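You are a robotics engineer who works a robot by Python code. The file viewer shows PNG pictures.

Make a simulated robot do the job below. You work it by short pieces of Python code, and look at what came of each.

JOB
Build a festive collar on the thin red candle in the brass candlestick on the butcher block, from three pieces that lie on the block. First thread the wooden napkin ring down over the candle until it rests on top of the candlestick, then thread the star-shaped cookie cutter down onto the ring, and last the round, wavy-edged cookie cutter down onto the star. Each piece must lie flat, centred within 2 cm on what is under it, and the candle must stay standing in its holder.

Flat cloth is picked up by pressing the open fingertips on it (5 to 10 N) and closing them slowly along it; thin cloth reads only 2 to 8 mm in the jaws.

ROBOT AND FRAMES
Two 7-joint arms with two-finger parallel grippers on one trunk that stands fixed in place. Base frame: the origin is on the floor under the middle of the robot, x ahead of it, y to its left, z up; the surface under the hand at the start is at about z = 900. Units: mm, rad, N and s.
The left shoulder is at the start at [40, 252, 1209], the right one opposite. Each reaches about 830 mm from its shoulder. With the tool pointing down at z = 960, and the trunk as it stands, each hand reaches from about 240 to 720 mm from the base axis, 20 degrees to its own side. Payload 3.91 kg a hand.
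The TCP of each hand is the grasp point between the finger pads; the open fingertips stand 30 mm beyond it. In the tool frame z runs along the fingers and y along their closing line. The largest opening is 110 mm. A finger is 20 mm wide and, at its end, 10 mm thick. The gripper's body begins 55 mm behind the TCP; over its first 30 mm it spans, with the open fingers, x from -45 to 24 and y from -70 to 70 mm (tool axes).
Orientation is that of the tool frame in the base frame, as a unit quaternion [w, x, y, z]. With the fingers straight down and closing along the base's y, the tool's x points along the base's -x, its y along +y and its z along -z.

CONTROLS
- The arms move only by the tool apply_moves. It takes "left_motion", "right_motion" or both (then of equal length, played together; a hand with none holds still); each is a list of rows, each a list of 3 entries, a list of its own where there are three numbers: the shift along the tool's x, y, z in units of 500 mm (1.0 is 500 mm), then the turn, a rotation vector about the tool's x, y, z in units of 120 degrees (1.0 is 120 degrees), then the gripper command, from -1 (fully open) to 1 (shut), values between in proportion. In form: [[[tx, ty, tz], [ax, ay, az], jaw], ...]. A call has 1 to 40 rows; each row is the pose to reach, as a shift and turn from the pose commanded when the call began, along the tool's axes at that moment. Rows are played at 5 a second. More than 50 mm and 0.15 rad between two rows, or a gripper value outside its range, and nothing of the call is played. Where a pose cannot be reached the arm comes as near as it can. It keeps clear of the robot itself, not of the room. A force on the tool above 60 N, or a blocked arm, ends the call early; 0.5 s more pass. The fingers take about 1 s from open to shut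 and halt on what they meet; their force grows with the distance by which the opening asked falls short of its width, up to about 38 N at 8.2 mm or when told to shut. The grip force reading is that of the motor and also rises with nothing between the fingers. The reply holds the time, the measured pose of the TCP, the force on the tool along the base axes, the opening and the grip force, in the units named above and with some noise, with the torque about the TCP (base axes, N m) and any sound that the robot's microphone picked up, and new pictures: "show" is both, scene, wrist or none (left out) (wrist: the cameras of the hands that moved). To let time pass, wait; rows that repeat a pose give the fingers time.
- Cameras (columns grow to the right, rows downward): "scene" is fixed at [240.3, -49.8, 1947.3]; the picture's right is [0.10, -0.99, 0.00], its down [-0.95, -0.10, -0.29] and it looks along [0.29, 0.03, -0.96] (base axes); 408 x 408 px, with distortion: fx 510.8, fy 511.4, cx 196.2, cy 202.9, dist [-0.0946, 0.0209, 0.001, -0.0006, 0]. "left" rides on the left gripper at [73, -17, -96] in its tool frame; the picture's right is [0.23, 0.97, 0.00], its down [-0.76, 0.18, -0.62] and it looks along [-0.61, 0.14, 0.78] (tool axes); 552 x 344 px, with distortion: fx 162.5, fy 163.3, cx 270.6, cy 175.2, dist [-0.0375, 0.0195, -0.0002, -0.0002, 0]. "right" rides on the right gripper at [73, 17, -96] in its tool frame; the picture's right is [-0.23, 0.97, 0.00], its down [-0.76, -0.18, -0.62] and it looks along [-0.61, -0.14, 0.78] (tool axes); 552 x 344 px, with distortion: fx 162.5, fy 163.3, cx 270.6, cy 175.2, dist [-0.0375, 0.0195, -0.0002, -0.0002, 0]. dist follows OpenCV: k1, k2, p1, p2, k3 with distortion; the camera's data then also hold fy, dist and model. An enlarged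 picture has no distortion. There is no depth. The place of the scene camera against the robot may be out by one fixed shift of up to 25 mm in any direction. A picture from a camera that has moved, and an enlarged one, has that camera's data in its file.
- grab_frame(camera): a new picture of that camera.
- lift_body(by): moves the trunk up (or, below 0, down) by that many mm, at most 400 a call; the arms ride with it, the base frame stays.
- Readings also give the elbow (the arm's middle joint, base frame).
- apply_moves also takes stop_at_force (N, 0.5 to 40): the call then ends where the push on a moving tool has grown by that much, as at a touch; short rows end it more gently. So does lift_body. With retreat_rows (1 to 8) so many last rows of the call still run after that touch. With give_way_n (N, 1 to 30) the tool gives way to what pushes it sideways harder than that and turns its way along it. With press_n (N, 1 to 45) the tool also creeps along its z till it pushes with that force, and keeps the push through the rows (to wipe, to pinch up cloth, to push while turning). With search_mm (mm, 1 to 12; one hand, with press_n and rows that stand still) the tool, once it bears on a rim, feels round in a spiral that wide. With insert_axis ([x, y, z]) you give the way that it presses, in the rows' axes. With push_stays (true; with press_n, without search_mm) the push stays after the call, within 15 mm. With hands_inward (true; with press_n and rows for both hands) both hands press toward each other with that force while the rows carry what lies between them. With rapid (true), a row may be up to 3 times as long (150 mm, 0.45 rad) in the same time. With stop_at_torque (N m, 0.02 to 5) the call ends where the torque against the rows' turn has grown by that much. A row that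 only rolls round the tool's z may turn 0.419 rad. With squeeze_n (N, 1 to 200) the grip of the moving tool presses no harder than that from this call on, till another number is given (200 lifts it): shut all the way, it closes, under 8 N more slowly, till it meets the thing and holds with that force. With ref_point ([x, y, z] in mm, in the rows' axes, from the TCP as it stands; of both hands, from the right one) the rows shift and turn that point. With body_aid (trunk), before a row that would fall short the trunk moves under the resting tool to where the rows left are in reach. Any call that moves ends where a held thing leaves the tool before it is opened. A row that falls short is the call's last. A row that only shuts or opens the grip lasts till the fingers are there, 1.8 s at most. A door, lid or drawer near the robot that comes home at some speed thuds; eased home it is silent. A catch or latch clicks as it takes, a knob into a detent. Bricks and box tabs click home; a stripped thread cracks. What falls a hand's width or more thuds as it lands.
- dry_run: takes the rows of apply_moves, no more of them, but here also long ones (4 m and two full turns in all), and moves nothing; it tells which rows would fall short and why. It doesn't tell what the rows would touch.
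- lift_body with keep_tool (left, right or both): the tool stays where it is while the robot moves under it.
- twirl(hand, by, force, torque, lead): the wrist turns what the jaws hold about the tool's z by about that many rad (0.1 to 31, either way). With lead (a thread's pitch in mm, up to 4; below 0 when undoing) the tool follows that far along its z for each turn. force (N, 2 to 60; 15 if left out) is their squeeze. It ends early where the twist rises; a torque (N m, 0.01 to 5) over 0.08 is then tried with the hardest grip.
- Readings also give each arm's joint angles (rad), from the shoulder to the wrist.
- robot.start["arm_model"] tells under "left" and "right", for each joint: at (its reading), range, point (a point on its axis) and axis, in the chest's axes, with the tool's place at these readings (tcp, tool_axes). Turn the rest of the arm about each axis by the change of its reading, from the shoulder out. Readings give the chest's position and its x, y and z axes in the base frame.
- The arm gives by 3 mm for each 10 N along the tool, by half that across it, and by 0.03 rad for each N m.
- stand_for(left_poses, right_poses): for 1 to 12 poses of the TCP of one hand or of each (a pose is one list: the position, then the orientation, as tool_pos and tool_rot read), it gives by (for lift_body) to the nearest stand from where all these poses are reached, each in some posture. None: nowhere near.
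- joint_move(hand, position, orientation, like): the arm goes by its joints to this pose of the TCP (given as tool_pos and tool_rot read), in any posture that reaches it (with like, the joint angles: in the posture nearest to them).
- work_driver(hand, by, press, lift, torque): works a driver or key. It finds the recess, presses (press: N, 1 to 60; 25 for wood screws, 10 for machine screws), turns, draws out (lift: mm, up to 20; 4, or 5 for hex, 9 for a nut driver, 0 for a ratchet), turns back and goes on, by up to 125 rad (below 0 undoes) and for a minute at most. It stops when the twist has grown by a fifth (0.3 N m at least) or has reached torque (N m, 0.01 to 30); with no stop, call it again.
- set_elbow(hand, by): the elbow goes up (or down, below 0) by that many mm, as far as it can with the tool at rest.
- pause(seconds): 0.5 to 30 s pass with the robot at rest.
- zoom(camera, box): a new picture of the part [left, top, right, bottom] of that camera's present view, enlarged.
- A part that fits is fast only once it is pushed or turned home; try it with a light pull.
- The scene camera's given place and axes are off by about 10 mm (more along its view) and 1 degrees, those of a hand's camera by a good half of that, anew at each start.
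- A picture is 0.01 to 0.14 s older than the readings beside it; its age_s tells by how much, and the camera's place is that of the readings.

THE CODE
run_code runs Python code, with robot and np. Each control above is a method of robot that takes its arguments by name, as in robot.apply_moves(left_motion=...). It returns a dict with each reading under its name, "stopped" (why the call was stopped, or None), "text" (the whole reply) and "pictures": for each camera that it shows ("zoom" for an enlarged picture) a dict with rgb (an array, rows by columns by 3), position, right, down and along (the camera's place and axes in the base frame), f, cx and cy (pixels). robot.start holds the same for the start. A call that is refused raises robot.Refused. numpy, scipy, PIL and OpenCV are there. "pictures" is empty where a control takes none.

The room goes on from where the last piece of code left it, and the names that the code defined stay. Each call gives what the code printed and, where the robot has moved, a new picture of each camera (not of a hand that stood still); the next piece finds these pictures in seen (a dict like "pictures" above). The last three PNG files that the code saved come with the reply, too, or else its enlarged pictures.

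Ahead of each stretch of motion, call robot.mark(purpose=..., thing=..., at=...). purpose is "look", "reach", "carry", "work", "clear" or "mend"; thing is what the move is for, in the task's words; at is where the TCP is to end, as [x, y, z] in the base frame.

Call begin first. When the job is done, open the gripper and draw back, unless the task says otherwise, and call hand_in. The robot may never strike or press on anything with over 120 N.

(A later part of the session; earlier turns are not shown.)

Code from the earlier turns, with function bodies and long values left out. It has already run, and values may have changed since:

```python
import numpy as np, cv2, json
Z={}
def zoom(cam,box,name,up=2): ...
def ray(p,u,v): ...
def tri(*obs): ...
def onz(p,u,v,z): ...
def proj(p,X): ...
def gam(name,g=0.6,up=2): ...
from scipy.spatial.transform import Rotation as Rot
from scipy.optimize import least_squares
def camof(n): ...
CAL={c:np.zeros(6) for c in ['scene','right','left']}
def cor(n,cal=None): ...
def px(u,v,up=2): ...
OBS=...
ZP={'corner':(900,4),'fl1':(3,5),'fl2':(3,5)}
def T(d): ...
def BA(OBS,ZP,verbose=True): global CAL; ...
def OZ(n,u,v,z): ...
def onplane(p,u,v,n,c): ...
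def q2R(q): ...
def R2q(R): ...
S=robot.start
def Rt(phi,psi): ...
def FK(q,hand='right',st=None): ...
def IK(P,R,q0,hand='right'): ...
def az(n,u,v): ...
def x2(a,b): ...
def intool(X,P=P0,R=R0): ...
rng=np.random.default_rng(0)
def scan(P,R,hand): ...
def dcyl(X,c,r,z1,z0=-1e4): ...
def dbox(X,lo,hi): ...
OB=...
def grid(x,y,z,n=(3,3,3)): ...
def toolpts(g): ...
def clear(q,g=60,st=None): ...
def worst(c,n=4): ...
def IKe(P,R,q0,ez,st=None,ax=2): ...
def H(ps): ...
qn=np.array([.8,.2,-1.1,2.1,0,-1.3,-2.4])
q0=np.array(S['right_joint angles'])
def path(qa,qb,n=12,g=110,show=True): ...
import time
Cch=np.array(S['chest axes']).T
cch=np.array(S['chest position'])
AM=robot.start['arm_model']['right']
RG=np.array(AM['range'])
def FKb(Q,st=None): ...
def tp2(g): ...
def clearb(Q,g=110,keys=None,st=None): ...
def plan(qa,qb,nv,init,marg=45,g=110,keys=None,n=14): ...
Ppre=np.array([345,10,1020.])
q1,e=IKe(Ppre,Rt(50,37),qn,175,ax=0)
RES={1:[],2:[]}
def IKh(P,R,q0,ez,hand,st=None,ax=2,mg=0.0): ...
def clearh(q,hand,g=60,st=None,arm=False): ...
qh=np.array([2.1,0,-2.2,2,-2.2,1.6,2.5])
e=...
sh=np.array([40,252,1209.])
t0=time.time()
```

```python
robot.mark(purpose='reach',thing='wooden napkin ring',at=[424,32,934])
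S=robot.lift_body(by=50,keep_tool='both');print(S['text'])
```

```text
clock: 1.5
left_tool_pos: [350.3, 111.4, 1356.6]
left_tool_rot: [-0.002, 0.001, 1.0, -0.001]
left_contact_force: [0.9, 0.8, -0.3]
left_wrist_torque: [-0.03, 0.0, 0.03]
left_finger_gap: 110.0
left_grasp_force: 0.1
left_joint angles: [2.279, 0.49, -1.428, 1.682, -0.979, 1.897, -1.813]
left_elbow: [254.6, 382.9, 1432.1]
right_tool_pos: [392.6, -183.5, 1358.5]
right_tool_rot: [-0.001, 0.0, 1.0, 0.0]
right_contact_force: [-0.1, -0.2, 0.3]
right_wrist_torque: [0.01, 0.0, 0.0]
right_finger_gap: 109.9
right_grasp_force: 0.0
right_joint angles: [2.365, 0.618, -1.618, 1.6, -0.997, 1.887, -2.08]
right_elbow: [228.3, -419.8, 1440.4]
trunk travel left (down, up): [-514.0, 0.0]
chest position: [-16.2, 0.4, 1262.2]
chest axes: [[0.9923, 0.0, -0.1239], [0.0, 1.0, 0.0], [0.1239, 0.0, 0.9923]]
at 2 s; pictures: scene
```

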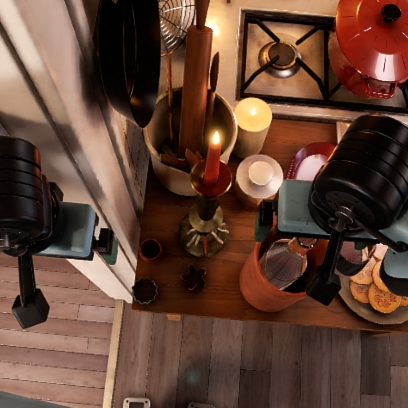

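```python
from scipy.interpolate import PchipInterpolator
Cch=np.array(S['chest axes']).T;cch=np.array(S['chest position'])
OB['head']=lambda X:dbox(X,[-100,-190,1450],[170,160,1800])
CMD={h:(np.array(S[h+'_tool_pos']),q2R(S[h+'_tool_rot'])) for h in ['left','right']}
def jaw(g): return float(np.clip(1-g/55.,-1,1))
def traj(W,n=None,vmax=42,wmax=.135,ramp=3):
    # W rows: x,y,z,phi,psi,gap
    W=np.array(W,float);d=np.linalg.norm(np.diff(W[:,:3],axis=0),axis=1)/vmax+np.linalg.norm(np.radians(np.diff(W[:,3:5],axis=0)),axis=1)/wmax+1e-3
    u=np.r_[0,np.cumsum(d)];f=PchipInterpolator(u,W);uu=np.linspace(0,u[-1],400);D=f(uu)
    Rs=Rot.from_matrix([Rt(*w[3:5]) for w in D])
    c=np.r_[0,np.cumsum(np.maximum(np.linalg.norm(np.diff(D[:,:3],axis=0),axis=1)/vmax,(Rs[:-1].inv()*Rs[1:]).magnitude()/wmax)+1e-9)]
    m=n or 1
    while True:
        k=np.arange(1,m+1);v=np.minimum(1,np.minimum(k,m+1-k)/ramp)
        if n or v.sum()>=c[-1]: break
        m+=1
    return f(np.interp(np.cumsum(v)/v.sum()*c[-1],c,uu))
def rows(D,hand):
    P,R=CMD[hand];return [[list(map(float,R.T@(w[:3]-P)/500)),list(map(float,Rot.from_matrix(R.T@Rt(*w[3:5])).as_rotvec()/np.radians(120))),jaw(w[5])] for w in D]
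def unwrap(rw):
    prev=np.zeros(3)
    for r in rw:
        v=np.array(r[1]);n=np.linalg.norm(v)
        if n>1e-6:
            v2=v-3*v/n
            if np.linalg.norm(v2-prev)<np.linalg.norm(v-prev): v=v2
        r[1]=list(map(float,v));prev=v
    return rw
def sim(D,hand='left',step=3,low=False):
    q=np.array(S[hand+'_joint angles'])
    for i,w in enumerate(D):
        if low: q,e=IKh(w[:3],Rt(*w[3:5]),q,FK(q,hand)[2][3][2]-40,hand)
        else: q,e=IK(w[:3],Rt(*w[3:5]),q,hand)
        if i%step==0 or i==len(D)-1: print(i,w.round(),q.round(2),round(e,1),FK(q,hand)[2][3].round(),worst(clearh(q,hand,w[5]),3))
OB['rhand']=lambda X:dbox(X,[300,-330,1325],[440,-150,1600])
RING=np.array([436,40.6,934.]);G=RING-15*H(37)
pre=G-45*H(37)+[-15,10,60]
DL=traj([[*CMD['left'][0],0,-180,110],[315,95,1270,20,-110,90],[325,50,1140,42,-35,70],[*pre,50,37,58]])
print(len(DL));sim(DL);print();sim(DL,low=True)
DR=traj([[*CMD['right'][0],0,-180,110],[440,-270,1365,0,-150,110]],n=14);DR=np.vstack([DR,np.tile(DR[-1],(len(DL)-len(DR),1))])
print(robot.dry_run(left_motion=rows(DL,'left'),right_motion=rows(DR,'right'))['text'])
# predicted view of the candle from the parked right hand
def camat(hand,P,R):
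    p=dict(robot.start['pictures'][hand]);Pa=np.array(robot.start[hand+'_tool_pos']);Ra=q2R(robot.start[hand+'_tool_rot']);M=R@Ra.T
    p['position']=P+M@(p['position']-Pa)
    for k in['right','down','along']:p[k]=M@p[k]
    return p
for w in [[440,-270,1365,0,-150],[440,-270,1365,0,-170],[440,-270,1365,0,-180],[480,-270,1350,0,-165],[500,-270,1350,0,-150],[440,-250,1350,25,-165]]:
    print(w,proj(camat('right',np.array(w[:3],float),Rt(*w[3:])),[[485,-62,z] for z in (1240,1360,1420)]).round().tolist())
```

```text
31
0 [ 348.  111. 1354.    1. -178.  109.] [ 2.28  0.49 -1.44  1.69 -0.97  1.89 -1.77] 0.0 [ 257.  384. 1433.] [('frame', 9), ('head', 82), ('pan', 83)]
3 [ 334.  108. 1332.    6. -158.  104.] [ 2.29  0.53 -1.5   1.75 -0.88  1.8  -1.41] 0.0 [ 254.  394. 1430.] [('frame', 5), ('pan', 79), ('head', 84)]
6 [ 321.  103. 1305.   13. -136.   97.] [ 2.28  0.6  -1.57  1.85 -0.81  1.63 -1.04] 0.0 [ 247.  415. 1421.] [('frame', 4), ('pan', 78), ('head', 102)]
9 [ 315.   96. 1275.   19. -113.   91.] [ 2.28  0.69 -1.64  1.98 -0.83  1.4  -0.68] 0.0 [ 235.  440. 1410.] [('frame', 12), ('pan', 102), ('head', 108)]
12 [ 316.   86. 1241.   26.  -91.   85.] [ 2.29  0.77 -1.73  2.15 -0.96  1.12 -0.28] 0.0 [ 222.  463. 1401.] [('frame', 34), ('head', 93), ('pan', 113)]
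15 [ 318.   72. 1203.   33.  -69.   78.] [ 2.32  0.79 -1.87  2.33 -1.31  0.84  0.31] 0.0 [ 215.  468. 1402.] [('frame', 51), ('head', 82), ('chest', 95)]
18 [ 322.   57. 1163.   40.  -47.   73.] [ 2.23  0.69 -1.9   2.49 -1.96  0.9   1.18] 0.0 [ 245.  444. 1390.] [('frame', 55), ('chest', 58), ('head', 97)]
21 [ 328.   44. 1120.   44.  -24.   68.] [ 2.03  0.47 -1.88  2.51 -2.3   1.33  1.8 ] 0.0 [ 299.  377. 1354.] [('chest', 34), ('frame', 56), ('stick', 125)]
24 [ 341.   33. 1075.   47.   -1.   64.] [ 1.89  0.21 -1.93  2.36 -2.34  1.69  2.2 ] 0.0 [ 331.  294. 1314.] [('chest', 34), ('frame', 42), ('stick', 93)]
27 [ 359.   21. 1027.   49.   22.   60.] [ 1.73  0.03 -1.95  2.08 -2.27  1.9   2.45] 0.0 [ 337.  234. 1260.] [('frame', 22), ('chest', 33), ('stick', 68)]
30 [373.  14. 994.  50.  37.  58.] [ 1.62 -0.06 -1.95  1.84 -2.21  1.98  2.57] 0.0 [ 333.  206. 1224.] [('chest', 22), ('frame', 26), ('wavy', 42)]

0 [ 348.  111. 1354.    1. -178.  109.] [ 2.14  0.46 -1.25  1.69 -1.06  2.01 -1.69] 0.0 [ 280.  376. 1402.] [('frame', 9), ('head', 82), ('pan', 83)]
3 [ 334.  108. 1332.    6. -158.  104.] [ 2.03  0.47 -1.16  1.75 -1.02  2.01 -1.26] 0.0 [ 292.  379. 1371.] [('frame', 5), ('pan', 79), ('head', 84)]
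6 [ 321.  103. 1305.   13. -136.   97.] [ 1.81  0.47 -0.97  1.85 -1.06  2.01 -0.76] 0.0 [ 308.  380. 1312.] [('frame', 4), ('pan', 78), ('chest', 91)]
9 [ 315.   96. 1275.   19. -113.   91.] [ 1.56  0.43 -0.74  1.98 -1.2   2.01 -0.31] 0.0 [ 314.  374. 1240.] [('frame', 12), ('chest', 90), ('pan', 102)]
12 [ 316.   86. 1241.   26.  -91.   85.] [ 1.33  0.38 -0.58  2.15 -1.44  2.01  0.05] 0.0 [ 307.  361. 1170.] [('frame', 34), ('chest', 84), ('head', 93)]
15 [ 318.   72. 1203.   33.  -69.   78.] [ 1.12  0.32 -0.52  2.33 -1.77  2.01  0.34] 0.0 [ 287.  344. 1108.] [('frame', 51), ('chest', 74), ('head', 82)]
18 [ 322.   57. 1163.   40.  -47.   73.] [ 0.97  0.29 -0.64  2.49 -2.22  2.01  0.6 ] 0.0 [ 262.  330. 1062.] [('frame', 55), ('chest', 58), ('head', 97)]
21 [ 328.   44. 1120.   44.  -24.   68.] [ 1.    0.32 -0.99  2.51 -2.64  2.01  1.  ] 0.1 [ 262.  334. 1064.] [('chest', 34), ('frame', 56), ('stick', 125)]
24 [ 341.   33. 1075.   47.   -1.   64.] [ 1.39  0.29 -1.55  2.36 -2.63  2.01  1.77] 0.2 [ 316.  320. 1164.] [('chest', 34), ('frame', 57), ('stick', 93)]
27 [ 359.   21. 1027.   49.   22.   60.] [ 1.6   0.07 -1.86  2.08 -2.38  2.01  2.35] 0.1 [ 336.  248. 1221.] [('frame', 24), ('chest', 39), ('stick', 68)]
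30 [373.  14. 994.  50.  37.  58.] [ 1.59 -0.04 -1.93  1.84 -2.24  2.01  2.54] 0.0 [ 332.  210. 1215.] [('chest', 24), ('frame', 27), ('wavy', 42)]
left hand would fall short: row 26, 27, 28, 29, 30, 31 (row 26: joint 7 at its end (1 is at the shoulder); short by 3.0 mm and 1.03 rad; another posture of the arm reaches the last pose; with body_aid the robot looks for a place from which the rows are in reach)
[440, -270, 1365, 0, -150] [[374.0, 177.0], [425.0, 241.0], [483.0, 309.0]]
[440, -270, 1365, 0, -170] [[409.0, 140.0], [503.0, 201.0], [701.0, 301.0]]
[440, -270, 1365, 0, -180] [[425.0, 115.0], [564.0, 166.0], [1128.0, 303.0]]
[480, -270, 1350, 0, -165] [[423.0, 131.0], [562.0, 197.0], [1186.0, 411.0]]
[500, -270, 1350, 0, -150] [[406.0, 153.0], [502.0, 224.0], [726.0, 356.0]]
[440, -250, 1350, 25, -165] [[408.0, 197.0], [564.0, 273.0], [2951.0, 1319.0]]
at 2 s; pictures: scene
```

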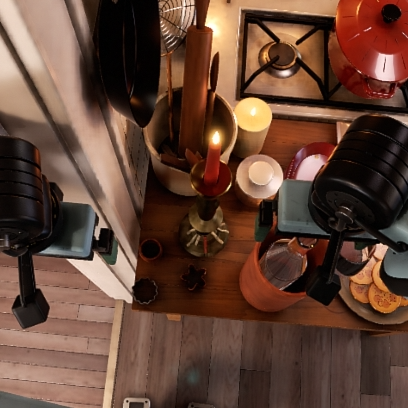

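```python
mid=[332,12,1105,44,-15,66]
DL=traj([[*CMD['left'][0],0,-180,110],[305,95,1330,6,-160,100],[300,60,1250,22,-100,85],mid])
print(len(DL));sim(DL,step=2)
wr=[425,-275,1360,0,-172,110]
DR=traj([[*CMD['right'][0],0,-180,110],wr],n=10);DR=np.vstack([DR,np.tile(DR[-1],(len(DL)-len(DR),1))])
print(proj(camat('right',np.array(wr[:3],float),Rt(*wr[3:5])),[[485,-62,z] for z in (1240,1320,1360,1400)]).round().tolist())
print(robot.dry_run(left_motion=rows(DL,'left'),right_motion=rows(DR,'right'))['text'])
D2=traj([mid,[*pre,50,37,58],[*G,50,37,58]]);print(len(D2))
print(robot.dry_run(left_motion=unwrap(rows(np.vstack([DL,D2]),'left')))['text'])
```

```text
25
0 [ 343.  109. 1353.    1. -178.  109.] [ 2.28  0.49 -1.43  1.71 -0.96  1.88 -1.75] 0.0 [ 257.  384. 1434.] [('frame', 15), ('head', 76), ('pan', 88)]
2 [ 311.   99. 1338.    4. -166.  102.] [ 2.31  0.51 -1.47  1.81 -0.87  1.8  -1.47] 0.0 [ 252.  389. 1437.] [('frame', 37), ('head', 54), ('chest', 90)]
4 [ 303.   89. 1319.    8. -152.   97.] [ 2.3   0.52 -1.52  1.85 -0.82  1.7  -1.23] 0.0 [ 252.  393. 1434.] [('frame', 34), ('head', 63), ('chest', 92)]
6 [ 302.   81. 1300.   12. -137.   93.] [ 2.3   0.55 -1.57  1.89 -0.8   1.59 -1.  ] 0.0 [ 250.  401. 1430.] [('frame', 29), ('head', 81), ('chest', 96)]
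8 [ 301.   73. 1282.   16. -123.   90.] [ 2.3   0.59 -1.62  1.96 -0.8   1.44 -0.77] 0.0 [ 247.  412. 1425.] [('frame', 28), ('head', 93), ('pan', 99)]
10 [ 300.   65. 1262.   20. -108.   87.] [ 2.3   0.63 -1.67  2.04 -0.85  1.28 -0.52] 0.0 [ 241.  423. 1422.] [('frame', 35), ('head', 89), ('chest', 107)]
12 [ 300.   57. 1241.   24.  -94.   84.] [ 2.33  0.66 -1.74  2.14 -0.94  1.1  -0.25] 0.0 [ 234.  433. 1422.] [('frame', 48), ('head', 80), ('chest', 112)]
14 [ 302.   48. 1219.   27.  -80.   80.] [ 2.37  0.66 -1.84  2.25 -1.1   0.92  0.09] 0.0 [ 228.  434. 1428.] [('frame', 64), ('head', 72), ('chest', 103)]
16 [ 306.   40. 1196.   31.  -65.   77.] [ 2.42  0.62 -1.94  2.34 -1.37  0.76  0.54] 0.0 [ 226.  424. 1441.] [('frame', 68), ('head', 70), ('chest', 79)]
18 [ 312.   32. 1171.   35.  -51.   74.] [ 2.39  0.55 -1.98  2.42 -1.76  0.78  1.12] 0.0 [ 240.  403. 1441.] [('chest', 59), ('frame', 72), ('head', 75)]
20 [ 319.   24. 1146.   38.  -37.   71.] [ 2.29  0.45 -1.96  2.45 -2.06  0.98  1.6 ] 0.0 [ 269.  371. 1425.] [('chest', 44), ('frame', 73), ('head', 86)]
22 [ 327.   16. 1119.   42.  -22.   67.] [ 2.19  0.29 -1.97  2.44 -2.21  1.23  1.96] 0.0 [ 296.  322. 1406.] [('chest', 34), ('frame', 71), ('head', 99)]
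24 [ 332.   12. 1105.   44.  -15.   66.] [ 2.15  0.21 -1.99  2.4  -2.24  1.35  2.11] 0.0 [ 306.  294. 1395.] [('chest', 32), ('frame', 63), ('stick', 105)]
[[413.0, 146.0], [464.0, 181.0], [512.0, 211.0], [613.0, 266.0]]
every row is in reach
12
every row is in reach
at 2 s; pictures: scene
```

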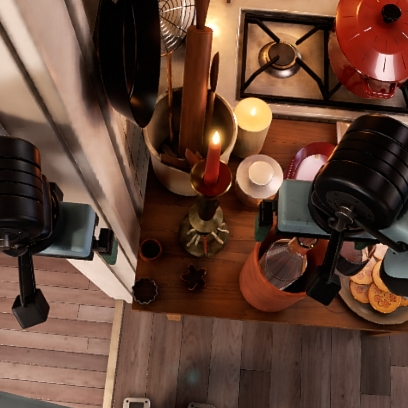

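```python
LAST={}
def brief(S,h='left'):
    print('stop',S['stopped'],'t',S['clock'],'pos',S[h+'_tool_pos'],'F',S[h+'_contact_force'],'T',S[h+'_wrist_torque'],'gap',S[h+'_finger_gap'],'grip',S[h+'_grasp_force'])
    R=q2R(S[h+'_tool_rot']);print(' roterr(deg,base)',np.degrees(Rot.from_matrix(R@CMD[h][1].T).as_rotvec()).round(2),'cmd',CMD[h][0].round(1),'q',S[h+'_joint angles'],'elbow',S[h+'_elbow'],'chest',S['chest position'],[ (k,v) for k,v in S.items() if 'sound' in k])
def go(DL,DR=None,**kw):
    global S
    a={'left_motion':unwrap(rows(DL,'left'))}
    if DR is not None: a['right_motion']=rows(DR,'right')
    S=robot.apply_moves(**a,**kw)
    for h,D in [('left',DL),('right',DR)]:
        if D is None: continue
        w=np.array(D[-1],float)
        if S['stopped']: CMD[h]=(np.array(S[h+'_tool_pos']),q2R(S[h+'_tool_rot']));w[:3]=CMD[h][0]
        else: CMD[h]=(w[:3].copy(),Rt(*w[3:5]))
        LAST[h]=w
    brief(S);return S
robot.mark(purpose='reach',thing='wooden napkin ring',at=[424,32,934])
go(DL,DR);print(S['text'])
```

```text
stop None t 7.2 pos [331.4, 12.0, 1107.7] F [-0.5, -0.1, -0.4] T [-0.01, 0.0, 0.03] gap 64.9 grip 0.0
 roterr(deg,base) [ 0.04 -0.08  0.15] cmd [ 332.   12. 1105.] q [2.299, 0.136, -2.087, 2.403, -2.213, 1.215, 2.218] elbow [286.4, 269.9, 1437.1] chest [-18.0, -0.5, 1262.4] []
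clock: 7.2
left_tool_pos: [331.4, 12.0, 1107.7]
left_tool_rot: [0.048, 0.919, -0.12, 0.372]
left_contact_force: [-0.5, -0.1, -0.4]
left_wrist_torque: [-0.01, 0.0, 0.03]
left_finger_gap: 64.9
left_grasp_force: 0.0
left_joint angles: [2.299, 0.136, -2.087, 2.403, -2.213, 1.215, 2.218]
left_elbow: [286.4, 269.9, 1437.1]
right_tool_pos: [423.3, -275.1, 1359.8]
right_tool_rot: [0.001, -0.069, 0.998, 0.001]
right_contact_force: [-0.7, 0.7, 0.0]
right_wrist_torque: [-0.02, 0.0, 0.01]
right_finger_gap: 109.9
right_grasp_force: 0.1
right_joint angles: [2.409, 0.747, -1.747, 1.487, -1.065, 1.923, -2.494]
right_elbow: [203.9, -455.5, 1430.2]
left joints allow a turn about the tool's z of: [1.571, -1.571]
right joints allow a turn about the tool's z of: [5.76, -0.524]
trunk travel left (down, up): [-514.0, 0.0]
chest position: [-18.0, -0.5, 1262.4]
chest axes: [[0.9928, 0.0, -0.1202], [0.0, 1.0, 0.0], [0.1202, 0.0, 0.9928]]
at 7 s; pictures: scene, right, left
```

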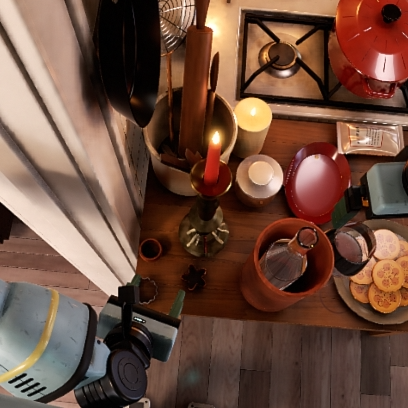

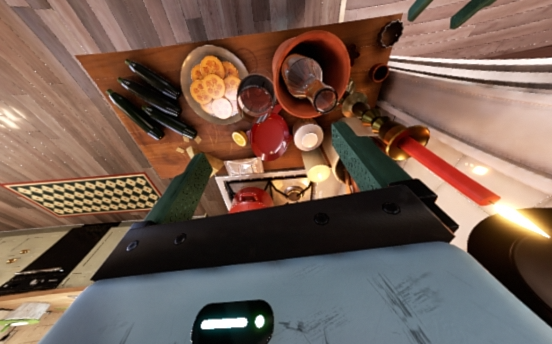

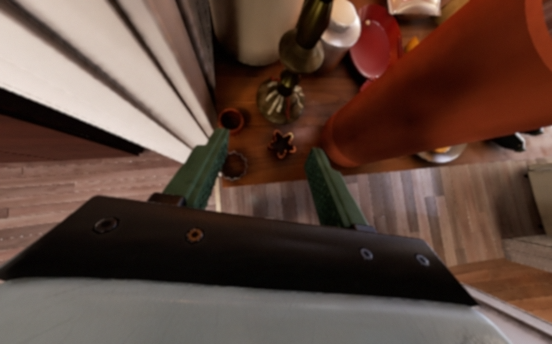

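```python
ST={}
def zm(cam,box,name,g=.6): zoom(cam,box,name);gam(name,g);ST[name]=S
zm('left',[200,95,340,190],'l3')
zm('right',[370,110,552,240],'r4',.8)
zm('right',[335,0,447,90],'r5')
print(Z['l3']['position'],intool(Z['l3']['position'],np.array(S['left_tool_pos']),q2R(S['left_tool_rot'])),intool(Z['r4']['position'],np.array(S['right_tool_pos']),q2R(S['right_tool_rot'])))
```

```text
l3 (347, 552, 3) 589.1 278.0 292.9
r4 (347, 552, 3) 428.8 -212.3 173.7
r5 (347, 552, 3) 618.7 -188.4 673.3
[ 318.9   33.  1226.5] [ 70.1 -17.2 -97.5] [ 72.6  18.9 -95.8]
at 7 s; pictures: l3.png, r4.png, r5.png
```

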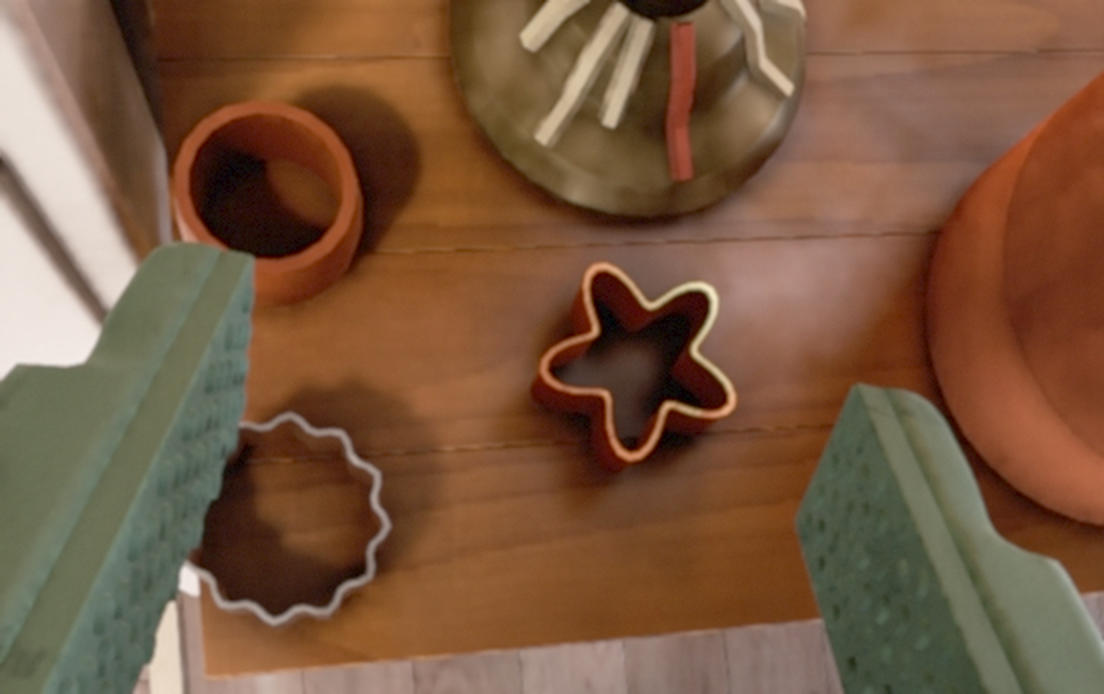

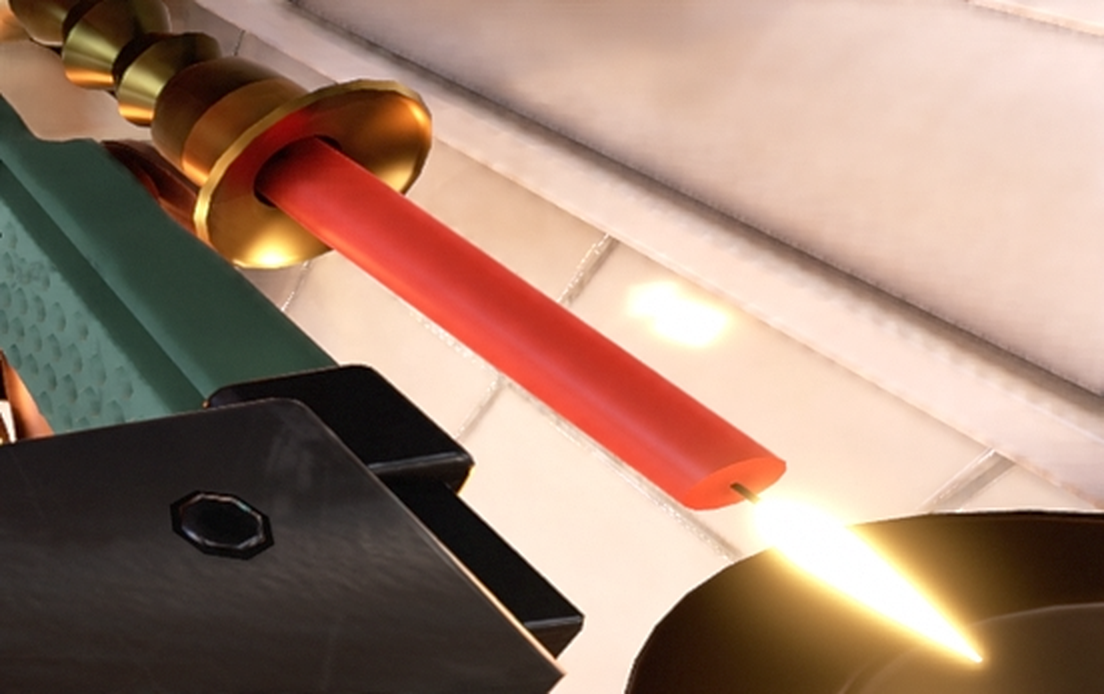

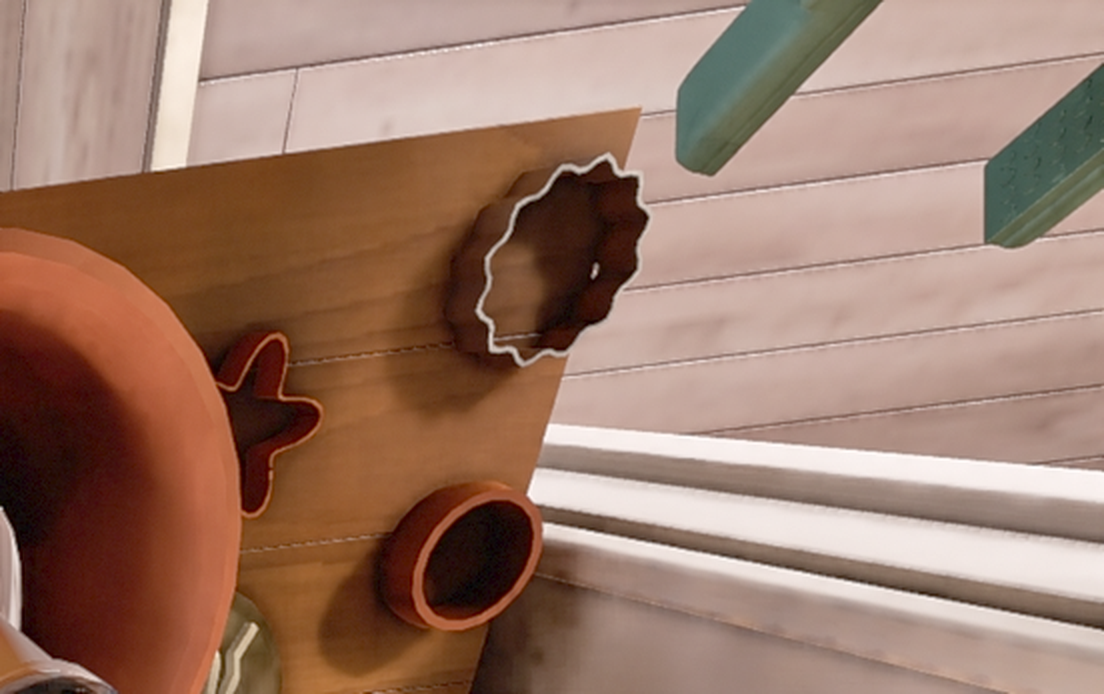

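```python
OFF={'left':np.array([73,-17,-96.]),'right':np.array([73,17,-96.])}
RC={}
for h in OFF:
    p=robot.start['pictures'][h];a=-OFF[h]/np.linalg.norm(OFF[h]);
    s=1 if h=='left' else -1
    al=np.array([-.6072,s*.1415,.782]);al/=np.linalg.norm(al);r=np.array([s*.2272,.9738,0]);r-=al*(r@al);r/=np.linalg.norm(r);RC[h]=np.c_[r,np.cross(al,r),al]
def toolof(n):
    p=Z[n];h=camof(n);R=np.c_[p['right'],p['down'],p['along']]@RC[h].T;return p['position']-R@OFF[h],R
for n in ['l0','l3','r0','r4']: print(n,toolof(n)[0],np.round(R2q(toolof(n)[1]),4))
print(R2q(CMD['left'][1]))
add={'t168':{'l3':(630,458),'r5':(279,335)},'t96':{'l3':(544,367),'r5':(320,410)},'t21':{'l3':(598,266),'r5':(249,515)},'t-45':{'l3':(711,290)},'t-124':{'l3':(731,405)},
'i1':{'l3':(607,395),'r5':(281,396)},'i2':{'l3':(596,332),'r5':(272,456)},'i3':{'l3':(651,307)},'i4':{'l3':(693,351)},'i5':{'l3':(667,405),'r5':(232,389)},
'corner':{'l3':(207,677),'r5':(641,106)},'wax':{'l3':(683,179)},'wax2':{'l3':(543,141)}}
for k in add: OBS[k].update(add[k])
OBS['ctop']={'s_top':(411,245),'r4':(735,484)}
OBS['hole']={'s_top':(364,601),'r4':(298,171)}
OBS['ringtop']={'s_p':(234,171),'r2':(642,578),'l2':(602,460),'l3':(265,187),'r5':(477,559)}
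PT=BA(OBS,ZP)
def circfit(obs,x0,tilt=False):
    def f(x):
        n=np.array([x[4],x[5],1.]) if tilt else np.array([0,0,1.]);n/=np.linalg.norm(n)
        return [np.linalg.norm(onplane(cor(nm),*px(*uv),n,n@x[:3])-x[:3])-x[3] for nm,L in obs.items() for uv in L]
    s=least_squares(f,np.r_[x0,[0,0] if tilt else []]);return s.x.round(2),np.abs(s.fun).max().round(2)
print('dish outer',circfit({'s_top':[(150,570),(581,605),(370,789),(200,720),(520,728),(205,445),(520,445)],'r4':[(193,222),(432,115),(360,79),(265,268),(235,140),(415,182)]},[485,-62,1240,30]))
print('hole',circfit({'s_top':[(282,600),(446,605),(360,679),(300,652),(420,660)],'r4':[(254,190),(318,135),(338,146),(270,205),(280,150)]},[485,-62,1240,12]))
print('top',circfit({'s_top':[(349,245),(472,250),(410,303),(370,290),(455,287)],'r4':[(683,500),(786,465),(755,457),(705,509),(715,470)]},[485,-62,1350,8]))
print('flame tip',T({'s_top':(428,115),'r4':(980,660)}))
print('base',circfit({'l3':[(452,30),(490,140),(560,198),(640,216),(730,197),(790,130),(806,40)],'l2':[(126,490),(250,357),(445,540),(150,400),(380,420),(400,640)],'r3':[(567,320),(680,203),(752,275),(600,240),(600,392)]},[485,-62,905,53]))
```

```text
l0 [ 347.546  110.154 1358.113] [ 0.    -0.     1.    -0.001]
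l3 [ 328.742   12.83  1106.787] [ 0.049  0.919 -0.119  0.373]
r0 [ 391.26  -180.538 1357.365] [-0.  0.  1.  0.]
r4 [ 423.414 -273.432 1359.633] [ 0.001 -0.069  0.998 -0.   ]
[np.float64(0.04889597221910406), np.float64(0.9192516681590038), np.float64(-0.12102177802451287), np.float64(0.37140178207895425)]
cost 26.94100397625133
{'scene': array([-4.94 ,  5.665,  8.299,  0.002,  0.027,  0.003]), 'right': array([-4.112,  8.257, -3.047, -0.009,  0.001,  0.005]), 'left': array([ 1.741,  1.442, 11.772,  0.002,  0.008, -0.002])}
t168 [372.8 -46.4 917. ] [0.5, 0.3, 0.4, 0.9, 0.3]
t96 [396.7 -25.1 915.4] [0.1, 1.0, 0.9, 1.4, 1.4]
t21 [425.2 -42.7 912.9] [0.5, 0.4, 0.3, 0.5, 0.3]
t-45 [418.  -72.3 915.1] [0.5, 0.7, 0.8, 0.9]
t-124 [385.1 -74.9 915.7] [0.2, 0.7, 0.8, 0.2]
i1 [390.2 -41.1 916. ] [0.3, 0.2, 0.2, 0.5, 0.3]
i2 [406.8 -39.9 915.9] [0.2, 0.4, 0.2, 0.1, 0.5]
i3 [413.3 -55.2 915.6] [0.4, 0.4, 0.3, 0.5]
i4 [400.4 -66.3 915.1] [0.1, 0.3, 0.1, 0.3]
i5 [386.4 -57.5 915. ] [0.5, 0.4, 0.3, 0.1, 0.4]
corner [325.4  67.8 895.2] [0.2, 0.4, 0.6, 0.3, 0.5]
wax [451.7 -70.7 907.4] [0.1, 0.7, 0.5, 0.2]
wax2 [462.4 -31.6 909.1] [0.5, 0.2, 0.6, 0.2]
fl1 [432.2 198.2   2.9] [0.7, 0.7]
fl2 [430.7 227.9   3.2] [0.2, 0.2]
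ctop [ 498.3  -59.4 1351.8] [0.1, 0.1]
hole [ 498.1  -60.2 1224.2] [0.1, 0.1]
ringtop [446.1  42.2 920.3] [0.9, 0.5, 1.7, 0.6, 0.4]
dish outer (array([ 498.76,  -60.01, 1229.51,   31.79]), np.float64(0.62))
hole (array([ 498.19,  -60.28, 1224.06,   11.99]), np.float64(0.45))
top (array([ 498.33,  -59.35, 1351.61,    7.66]), np.float64(0.22))
flame tip (array([ 498.3,  -59.2, 1389. ]), [0.2, 0.2])
base (array([497.83, -62.96, 897.77,  52.63]), np.float64(2.3))
at 7 s; pictures: none, as the robot has not moved
```

```python
zm('scene',[115,255,200,340],'s_f')
zm('scene',[320,170,390,240],'s_f2')
print(robot.grab_frame(camera='left')['text'])
```

```text
s_f (408, 408, 3) 2423.6 388.9 -247.4
s_f2 (408, 408, 3) 2888.0 -704.2 192.4
taken
at 7 s; pictures: s_f.png, s_f2.png
```

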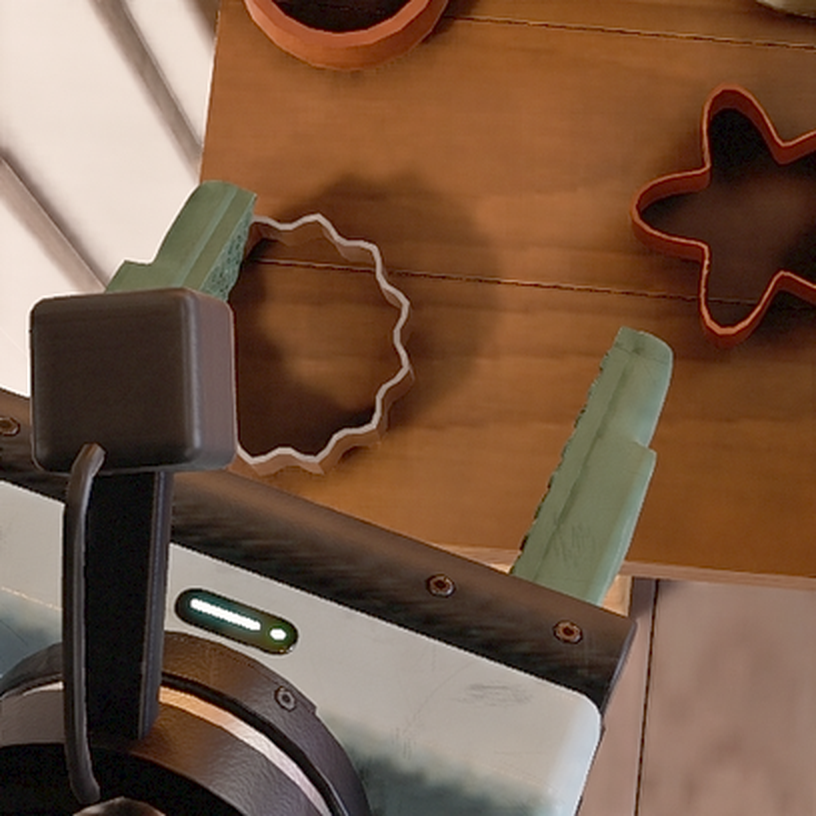

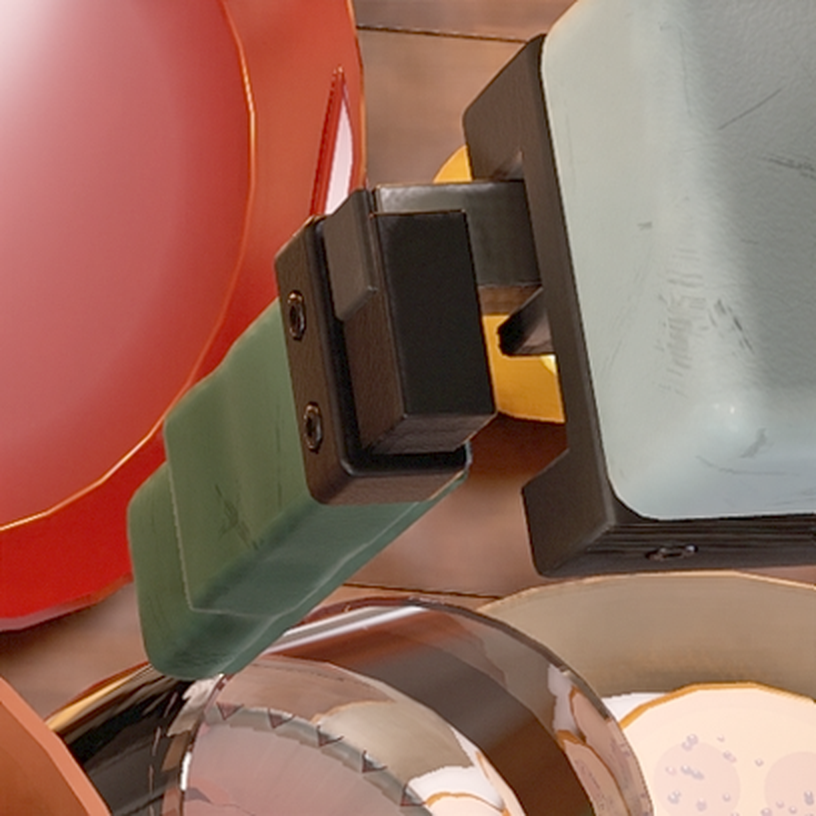

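```python
# states: pose of each hand; views refer to states
STATE={}
def addstate(k,hand,reading,view,cmd=None):
    Ps=[np.array(reading[hand+'_tool_pos']),toolof(view)[0]];Rs=[q2R(reading[hand+'_tool_rot']),toolof(view)[1]]
    if cmd is not None: Ps.append(cmd[0]);Rs.append(cmd[1])
    STATE[k]=(np.mean(Ps,0),Rot.from_matrix(Rs).mean().as_matrix())
addstate('L0','left',robot.start,'l0');addstate('R0','right',robot.start,'r0');addstate('L1','left',S,'l3');addstate('R1','right',S,'r4')
VS={n:('L0' if n[0]=='l' else 'R0') for n in Z if n[0] in 'lr'};VS.update(l3='L1',r4='R1',r5='R1')
DS={k:np.zeros(6) for k in STATE}
def pose(k,ds=None):
    d=(ds or DS).get(k,np.zeros(6));P,R=STATE[k];return P+d[:3],Rot.from_rotvec(d[3:]).as_matrix()@R
def cor(n,cal=None,ds=None):
    p=dict(Z[n]);h=camof(n);c=(cal or CAL)[h]
    if h=='scene': R=np.c_[p['right'],p['down'],p['along']];o=p['position']
    else: P,Rr=pose(VS[n],ds);R=Rr@RC[h];o=P+Rr@OFF[h]
    p['position']=o+R@c[:3];R=R@Rot.from_rotvec(c[3:]).as_matrix();p['right'],p['down'],p['along']=R.T;return p
# (view, uv, state, sx, y)
TO=[('s_f',(256,193),'L1',1,-32.5),('l3',(253,257),'L1',1,-32.5),('r5',(984,243),'L1',1,-32.5),('r5',(986,163),'L1',-1,-32.5),
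('s_f',(621,326),'L1',1,32.5),('l3',(856,384),'L1',1,32.5),('l3',(796,522),'L1',-1,32.5),
('l0',(397,367),'L0',1,-55),('l0',(404,478),'L0',-1,-55),('l0',(1080,511),'L0',1,55),('l0',(1034,598),'L0',-1,55),('l2',(189,629),'L0',1,-55),
('rf1',(231,141),'R0',1,55),('rf1',(233,295),'R0',-1,55),('rf2',(657,97),'R0',1,-55),('rf2',(725,215),'R0',-1,-55)]
FG=np.array([10,0,30.])
CAL={c:np.zeros(6) for c in CAL}
def BA(OBS,ZP,verbose=True):
    global CAL,DS,FG
    keys=list(OBS);cams=['scene','right','left'];sk=list(STATE);n1=18+6*len(sk)+3
    x0=np.r_[np.concatenate([CAL[c] for c in cams]),np.concatenate([DS.get(k,np.zeros(6)) for k in sk]),FG-[10,0,30],np.concatenate([T(OBS[k])[0] for k in keys])]
    sig=np.r_[[15,15,20,.012,.012,.012],[4,4,5,.007,.007,.007],[4,4,5,.007,.007,.007],[1,1,1,.002,.002,.002]*len(sk),[.5,.5,.5]]
    names={n for k in keys for n in OBS[k]}|{t[0] for t in TO}
    def un(x): return {c:x[6*i:6*i+6] for i,c in enumerate(cams)},{k:x[18+6*i:24+6*i] for i,k in enumerate(sk)},x[n1-3:n1]+[10,0,30]
    def f(x):
        cal,ds,fg=un(x);r=list(x[:n1]/sig);P={n:cor(n,cal,ds) for n in names}
        for i,k in enumerate(keys):
            X=x[n1+3*i:n1+3+3*i]
            for n,uv in OBS[k].items(): r+=list((proj(P[n],X)[0]-px(*uv))/1.2)
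            if k in ZP: r.append((X[2]-ZP[k][0])/ZP[k][1])
        for n,uv,k,sx,y in TO:
            Pp,Rr=pose(k,ds);r+=list((proj(P[n],Pp+Rr@[sx*fg[0],y+np.sign(y)*fg[1],fg[2]])[0]-px(*uv))/1.2)
        return np.array(r)
    s=least_squares(f,x0,x_scale=np.r_[sig,np.ones(3*len(keys))*5],max_nfev=25)
    CAL,DS,FG=un(s.x);PT={k:s.x[n1+3*i:n1+3+3*i] for i,k in enumerate(keys)}
    if verbose:
        print('cost',s.cost,FG);print(CAL);print(DS);print(s.fun[-2*len(TO):].round(1))
        for k in keys: print(k,PT[k].round(1),T(OBS[k])[1])
    return PT
PT=BA(OBS,ZP)
```

```text
cost 34.398253595717605 [ 9.575  0.757 29.859]
{'scene': array([-2.295, 10.891, 23.484,  0.005,  0.023,  0.008]), 'right': array([ 3.495,  2.068,  3.026, -0.007, -0.002,  0.009]), 'left': array([ 0.138,  1.055, 12.419, -0.   ,  0.006,  0.006])}
{'L0': array([-0.273,  0.052,  0.183,  0.001,  0.   , -0.   ]), 'R0': array([ 0.223, -0.395, -0.046, -0.001, -0.   , -0.001]), 'L1': array([-0.063, -0.067, -0.109, -0.   ,  0.   ,  0.001]), 'R1': array([ 0.143,  0.402,  0.114,  0.001, -0.   , -0.   ])}
[ 0.3 -0.1  0.7  0.5  0.3 -0.3 -0.3  0.4 -0.2  0.3  0.1  0.4  0.1 -0.3  0.4 -0.1 -0.4  0.2  0.2 -0.2 -1.2  0.1 -0.4 -0.4  0.3  0.3 -0.3 -0.4 -0.5 -0.6  0.5
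  0.6]
t168 [372.2 -43.5 922. ] [0.6, 0.4, 0.5, 0.9, 0.5]
t96 [395.7 -22.7 921.2] [0.2, 1.0, 0.9, 1.4, 1.2]
t21 [423.5 -40.1 918.5] [0.5, 0.3, 0.1, 0.4, 0.2]
t-45 [416.2 -69.1 920.8] [0.5, 0.7, 0.5, 0.9]
t-124 [384.1 -71.5 921.2] [0.2, 0.5, 0.6, 0.1]
i1 [389.3 -38.4 921.3] [0.2, 0.3, 0.1, 0.5, 0.3]
i2 [405.6 -37.2 921.3] [0.2, 0.3, 0.1, 0.1, 0.6]
i3 [411.8 -52.3 921.1] [0.4, 0.3, 0.1, 0.4]
i4 [399.1 -63.2 920.6] [0.1, 0.2, 0.2, 0.4]
i5 [385.5 -54.4 920.4] [0.4, 0.4, 0.4, 0.1, 0.4]
corner [326.5  69.2 898.7] [0.3, 0.1, 0.3, 0.1, 0.1]
wax [449.3 -67.6 913.2] [0.2, 0.3, 0.4, 0.1]
wax2 [460.2 -29.4 914.6] [0.6, 0.3, 0.3, 0.2]
fl1 [435.7 204.4   3. ] [0.4, 0.4]
fl2 [434.5 234.1   3.3] [0.4, 0.4]
ctop [ 494.4  -59.3 1347.3] [0.0, 0.0]
hole [ 494.2  -59.4 1223.3] [0.0, 0.0]
ringtop [444.6  43.  925.1] [0.7, 0.3, 0.9, 0.5, 0.1]
at 7 s; pictures: none, as the robot has not moved
```

```python
for uv in [(816,127),(840,124),(903,137),(908,127),(955,137)]: print('floor',OZ('l2',*uv,0))
print('frame corner',x2(az('l2',677,690),az('r2',1100,655)),x2(az('l2',677,690),az('r2',1100,690)),x2(az('l2',750,690),az('r2',1100,612)),x2(az('l0',575,690),az('r0',1060,690)))
print('wavy',T({'s_p':(179,549),'r2':(668,215),'l2':(647,168),'l3':(283,518),'r5':(563,261)}))
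print('mid disc',T({'z0':(558,148),'r3':(716,379),'l0':(380,385)}))
print('bottle top',T({'s_rg':(398,495),'r3':(348,490),'l1':(22,228)}))
print('cooler top',T({'s_rg':(345,570),'r3':(352,316),'l1':(140,165)}),'base edge',OZ('l3',927,310,903))
DISH={'s_top':[(150,570),(581,605),(370,789),(200,720),(520,728),(205,445),(520,445)],'r4':[(193,222),(432,115),(360,79),(265,268),(235,140),(415,182)]}
print('dish',circfit(DISH,[485,-62,1240,30]))
print('ring inner top',circfit({'l3':[(191,190),(341,188),(262,120),(275,257)],'r5':[(424,590),(531,530),(500,501),(455,619)],'s_p':[(150,170),(319,172),(236,90),(232,256)]},[444,43,925,18]))
print('ring inner bottom',circfit({'l3':[(262,155),(215,162),(310,170)],'r2':[(676,550),(660,600),(630,630)],'s_p':[(240,114),(185,135),(295,135)]},[444,43,900,18]))
CAN=np.array([494.3,-59.3])
OB.update({'table':lambda X:dbox(X,[326,-700,0],[900,72,900]),
'cooler':lambda X:dcyl(X,(399,-195),62,1168),
'bottle':lambda X:np.minimum(dcyl(X,(414,-197),20,1256),dcyl(X,(406,-197),40,1195)),
'stick':lambda X:np.min([dcyl(X,CAN,55,922),dcyl(X,CAN,34,1230,1005),dcyl(X,CAN,22,1230),dcyl(X,CAN,10,1385)],0),
'frame':lambda X:np.min([dbox(X,[421,145,0],[900,245,2200]),dbox(X,[433,94,0],[900,245,2200]),dbox(X,[442,79,0],[900,245,2200])],0),
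'star':lambda X:dcyl(X,(398.3,-49.2),28,922),'wavy':lambda X:dcyl(X,(362,45.5),27,922),
'rhand':lambda X:dbox(X,[325,-360,1325],[475,-195,1600])})
RING=np.array([444.6,43,934.]);G=RING-16*H(37);pre=G-40*H(37)+[-10,8,55]
DL=traj([LAST['left'],[*pre,50,37,58]]);print(len(DL));sim(DL,step=2);print(robot.dry_run(left_motion=rows(DL,'left'))['text'])
```

```text
floor [444.   82.8   0. ]
floor [437.9 100.6   0. ]
floor [435.2 150.3   0. ]
floor [427.9 152.5   0. ]
floor [426.  189.8   0. ]
frame corner [448.3  82.2] [454.4  81.7] [449.   99.9] [523.9  76.8]
wavy (array([362.4,  45.7, 920.6]), [0.4, 0.4, 0.4, 0.6, 0.2])
mid disc (array([ 493.5,  -59.8, 1027.3]), [1.5, 0.9, 0.8])
bottle top (array([ 414.8, -199. , 1240.7]), [0.3, 1.5, 1.8])
cooler top (array([ 398.1, -197.5, 1156.3]), [5.5, 2.2, 3.4]) base edge [ 412.6 -139.9  903. ]
dish (array([ 494.83,  -59.19, 1228.44,   31.03]), np.float64(0.52))
ring inner top (array([445.01,  42.87, 924.5 ,  18.22]), np.float64(0.98))
ring inner bottom (array([446.33,  44.01, 903.96,  17.  ]), np.float64(2.32))
9
0 [ 335.   12. 1099.   44.  -13.   66.] [ 2.28  0.12 -2.1   2.38 -2.22  1.24  2.25] 0.0 [ 288.  265. 1432.] [('chest', 30), ('head', 72), ('frame', 77)]
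2 [ 349.   14. 1072.   46.   -0.   64.] [ 2.19  0.01 -2.13  2.28 -2.17  1.37  2.41] 0.0 [ 301.  230. 1406.] [('chest', 16), ('frame', 65), ('head', 68)]
4 [ 365.   15. 1039.   47.   15.   61.] [ 2.09 -0.09 -2.17  2.12 -2.08  1.49  2.56] 0.0 [ 312.  196. 1371.] [('chest', 5), ('frame', 54), ('stick', 66)]
6 [ 382.   17. 1006.   49.   30.   59.] [ 1.97 -0.17 -2.21  1.91 -1.98  1.58  2.67] 0.0 [ 318.  170. 1333.] [('chest', -1), ('frame', 48), ('stick', 55)]
8 [390.  17. 989.  50.  37.  58.] [ 1.91 -0.21 -2.22  1.79 -1.93  1.62  2.7 ] 0.0 [ 319.  160. 1312.] [('chest', -3), ('wavy', 40), ('frame', 47)]
every row is in reach
at 7 s; pictures: scene
```

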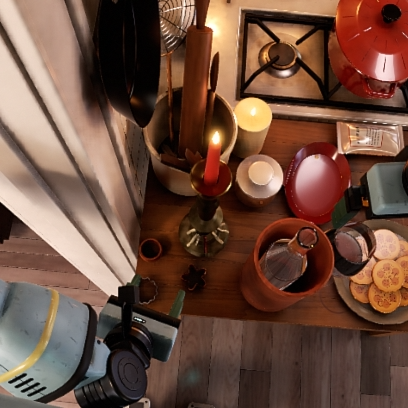

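```python
robot.mark(purpose='reach',thing='wooden napkin ring',at=[float(v) for v in G])
go(DL)
NST=[2]
def zl(box,name,g=.6,new=True):
    zm('left',box,name,g)
    if new: k='L%d'%NST[0];NST[0]+=1;addstate(k,'left',S,name);print(k,STATE[k][0].round(1),'cam-derived',toolof(name)[0].round(1))
    VS[name]='L%d'%(NST[0]-1)
zl([190,70,340,170],'l4');zl([180,90,420,240],'l5')
zm('scene',[60,180,280,400],'s_g')
```

```text
stop None t 9.4 pos [389.4, 18.8, 989.9] F [0.2, 0.2, -0.3] T [0.02, 0.01, 0.02] gap 59.0 grip 0.0
 roterr(deg,base) [ 0.31 -0.37  0.16] cmd [389.9  17.3 989. ] q [1.848, -0.162, -2.168, 1.798, -1.993, 1.703, 2.674] elbow [327.7, 174.6, 1292.6] chest [-17.8, -0.5, 1262.4] []
l4 (347, 552, 3) 556.7 295.4 364.3
L2 [389.1  18.2 990. ] cam-derived [388.7  17.5 990.1]
l5 (347, 552, 3) 367.3 207.7 196.4
L3 [389.1  18.2 990. ] cam-derived [388.7  17.5 990.1]
s_g (408, 408, 3) 930.4 252.7 42.1
at 9 s; pictures: scene, left, l4.png, l5.png, s_g.png
```

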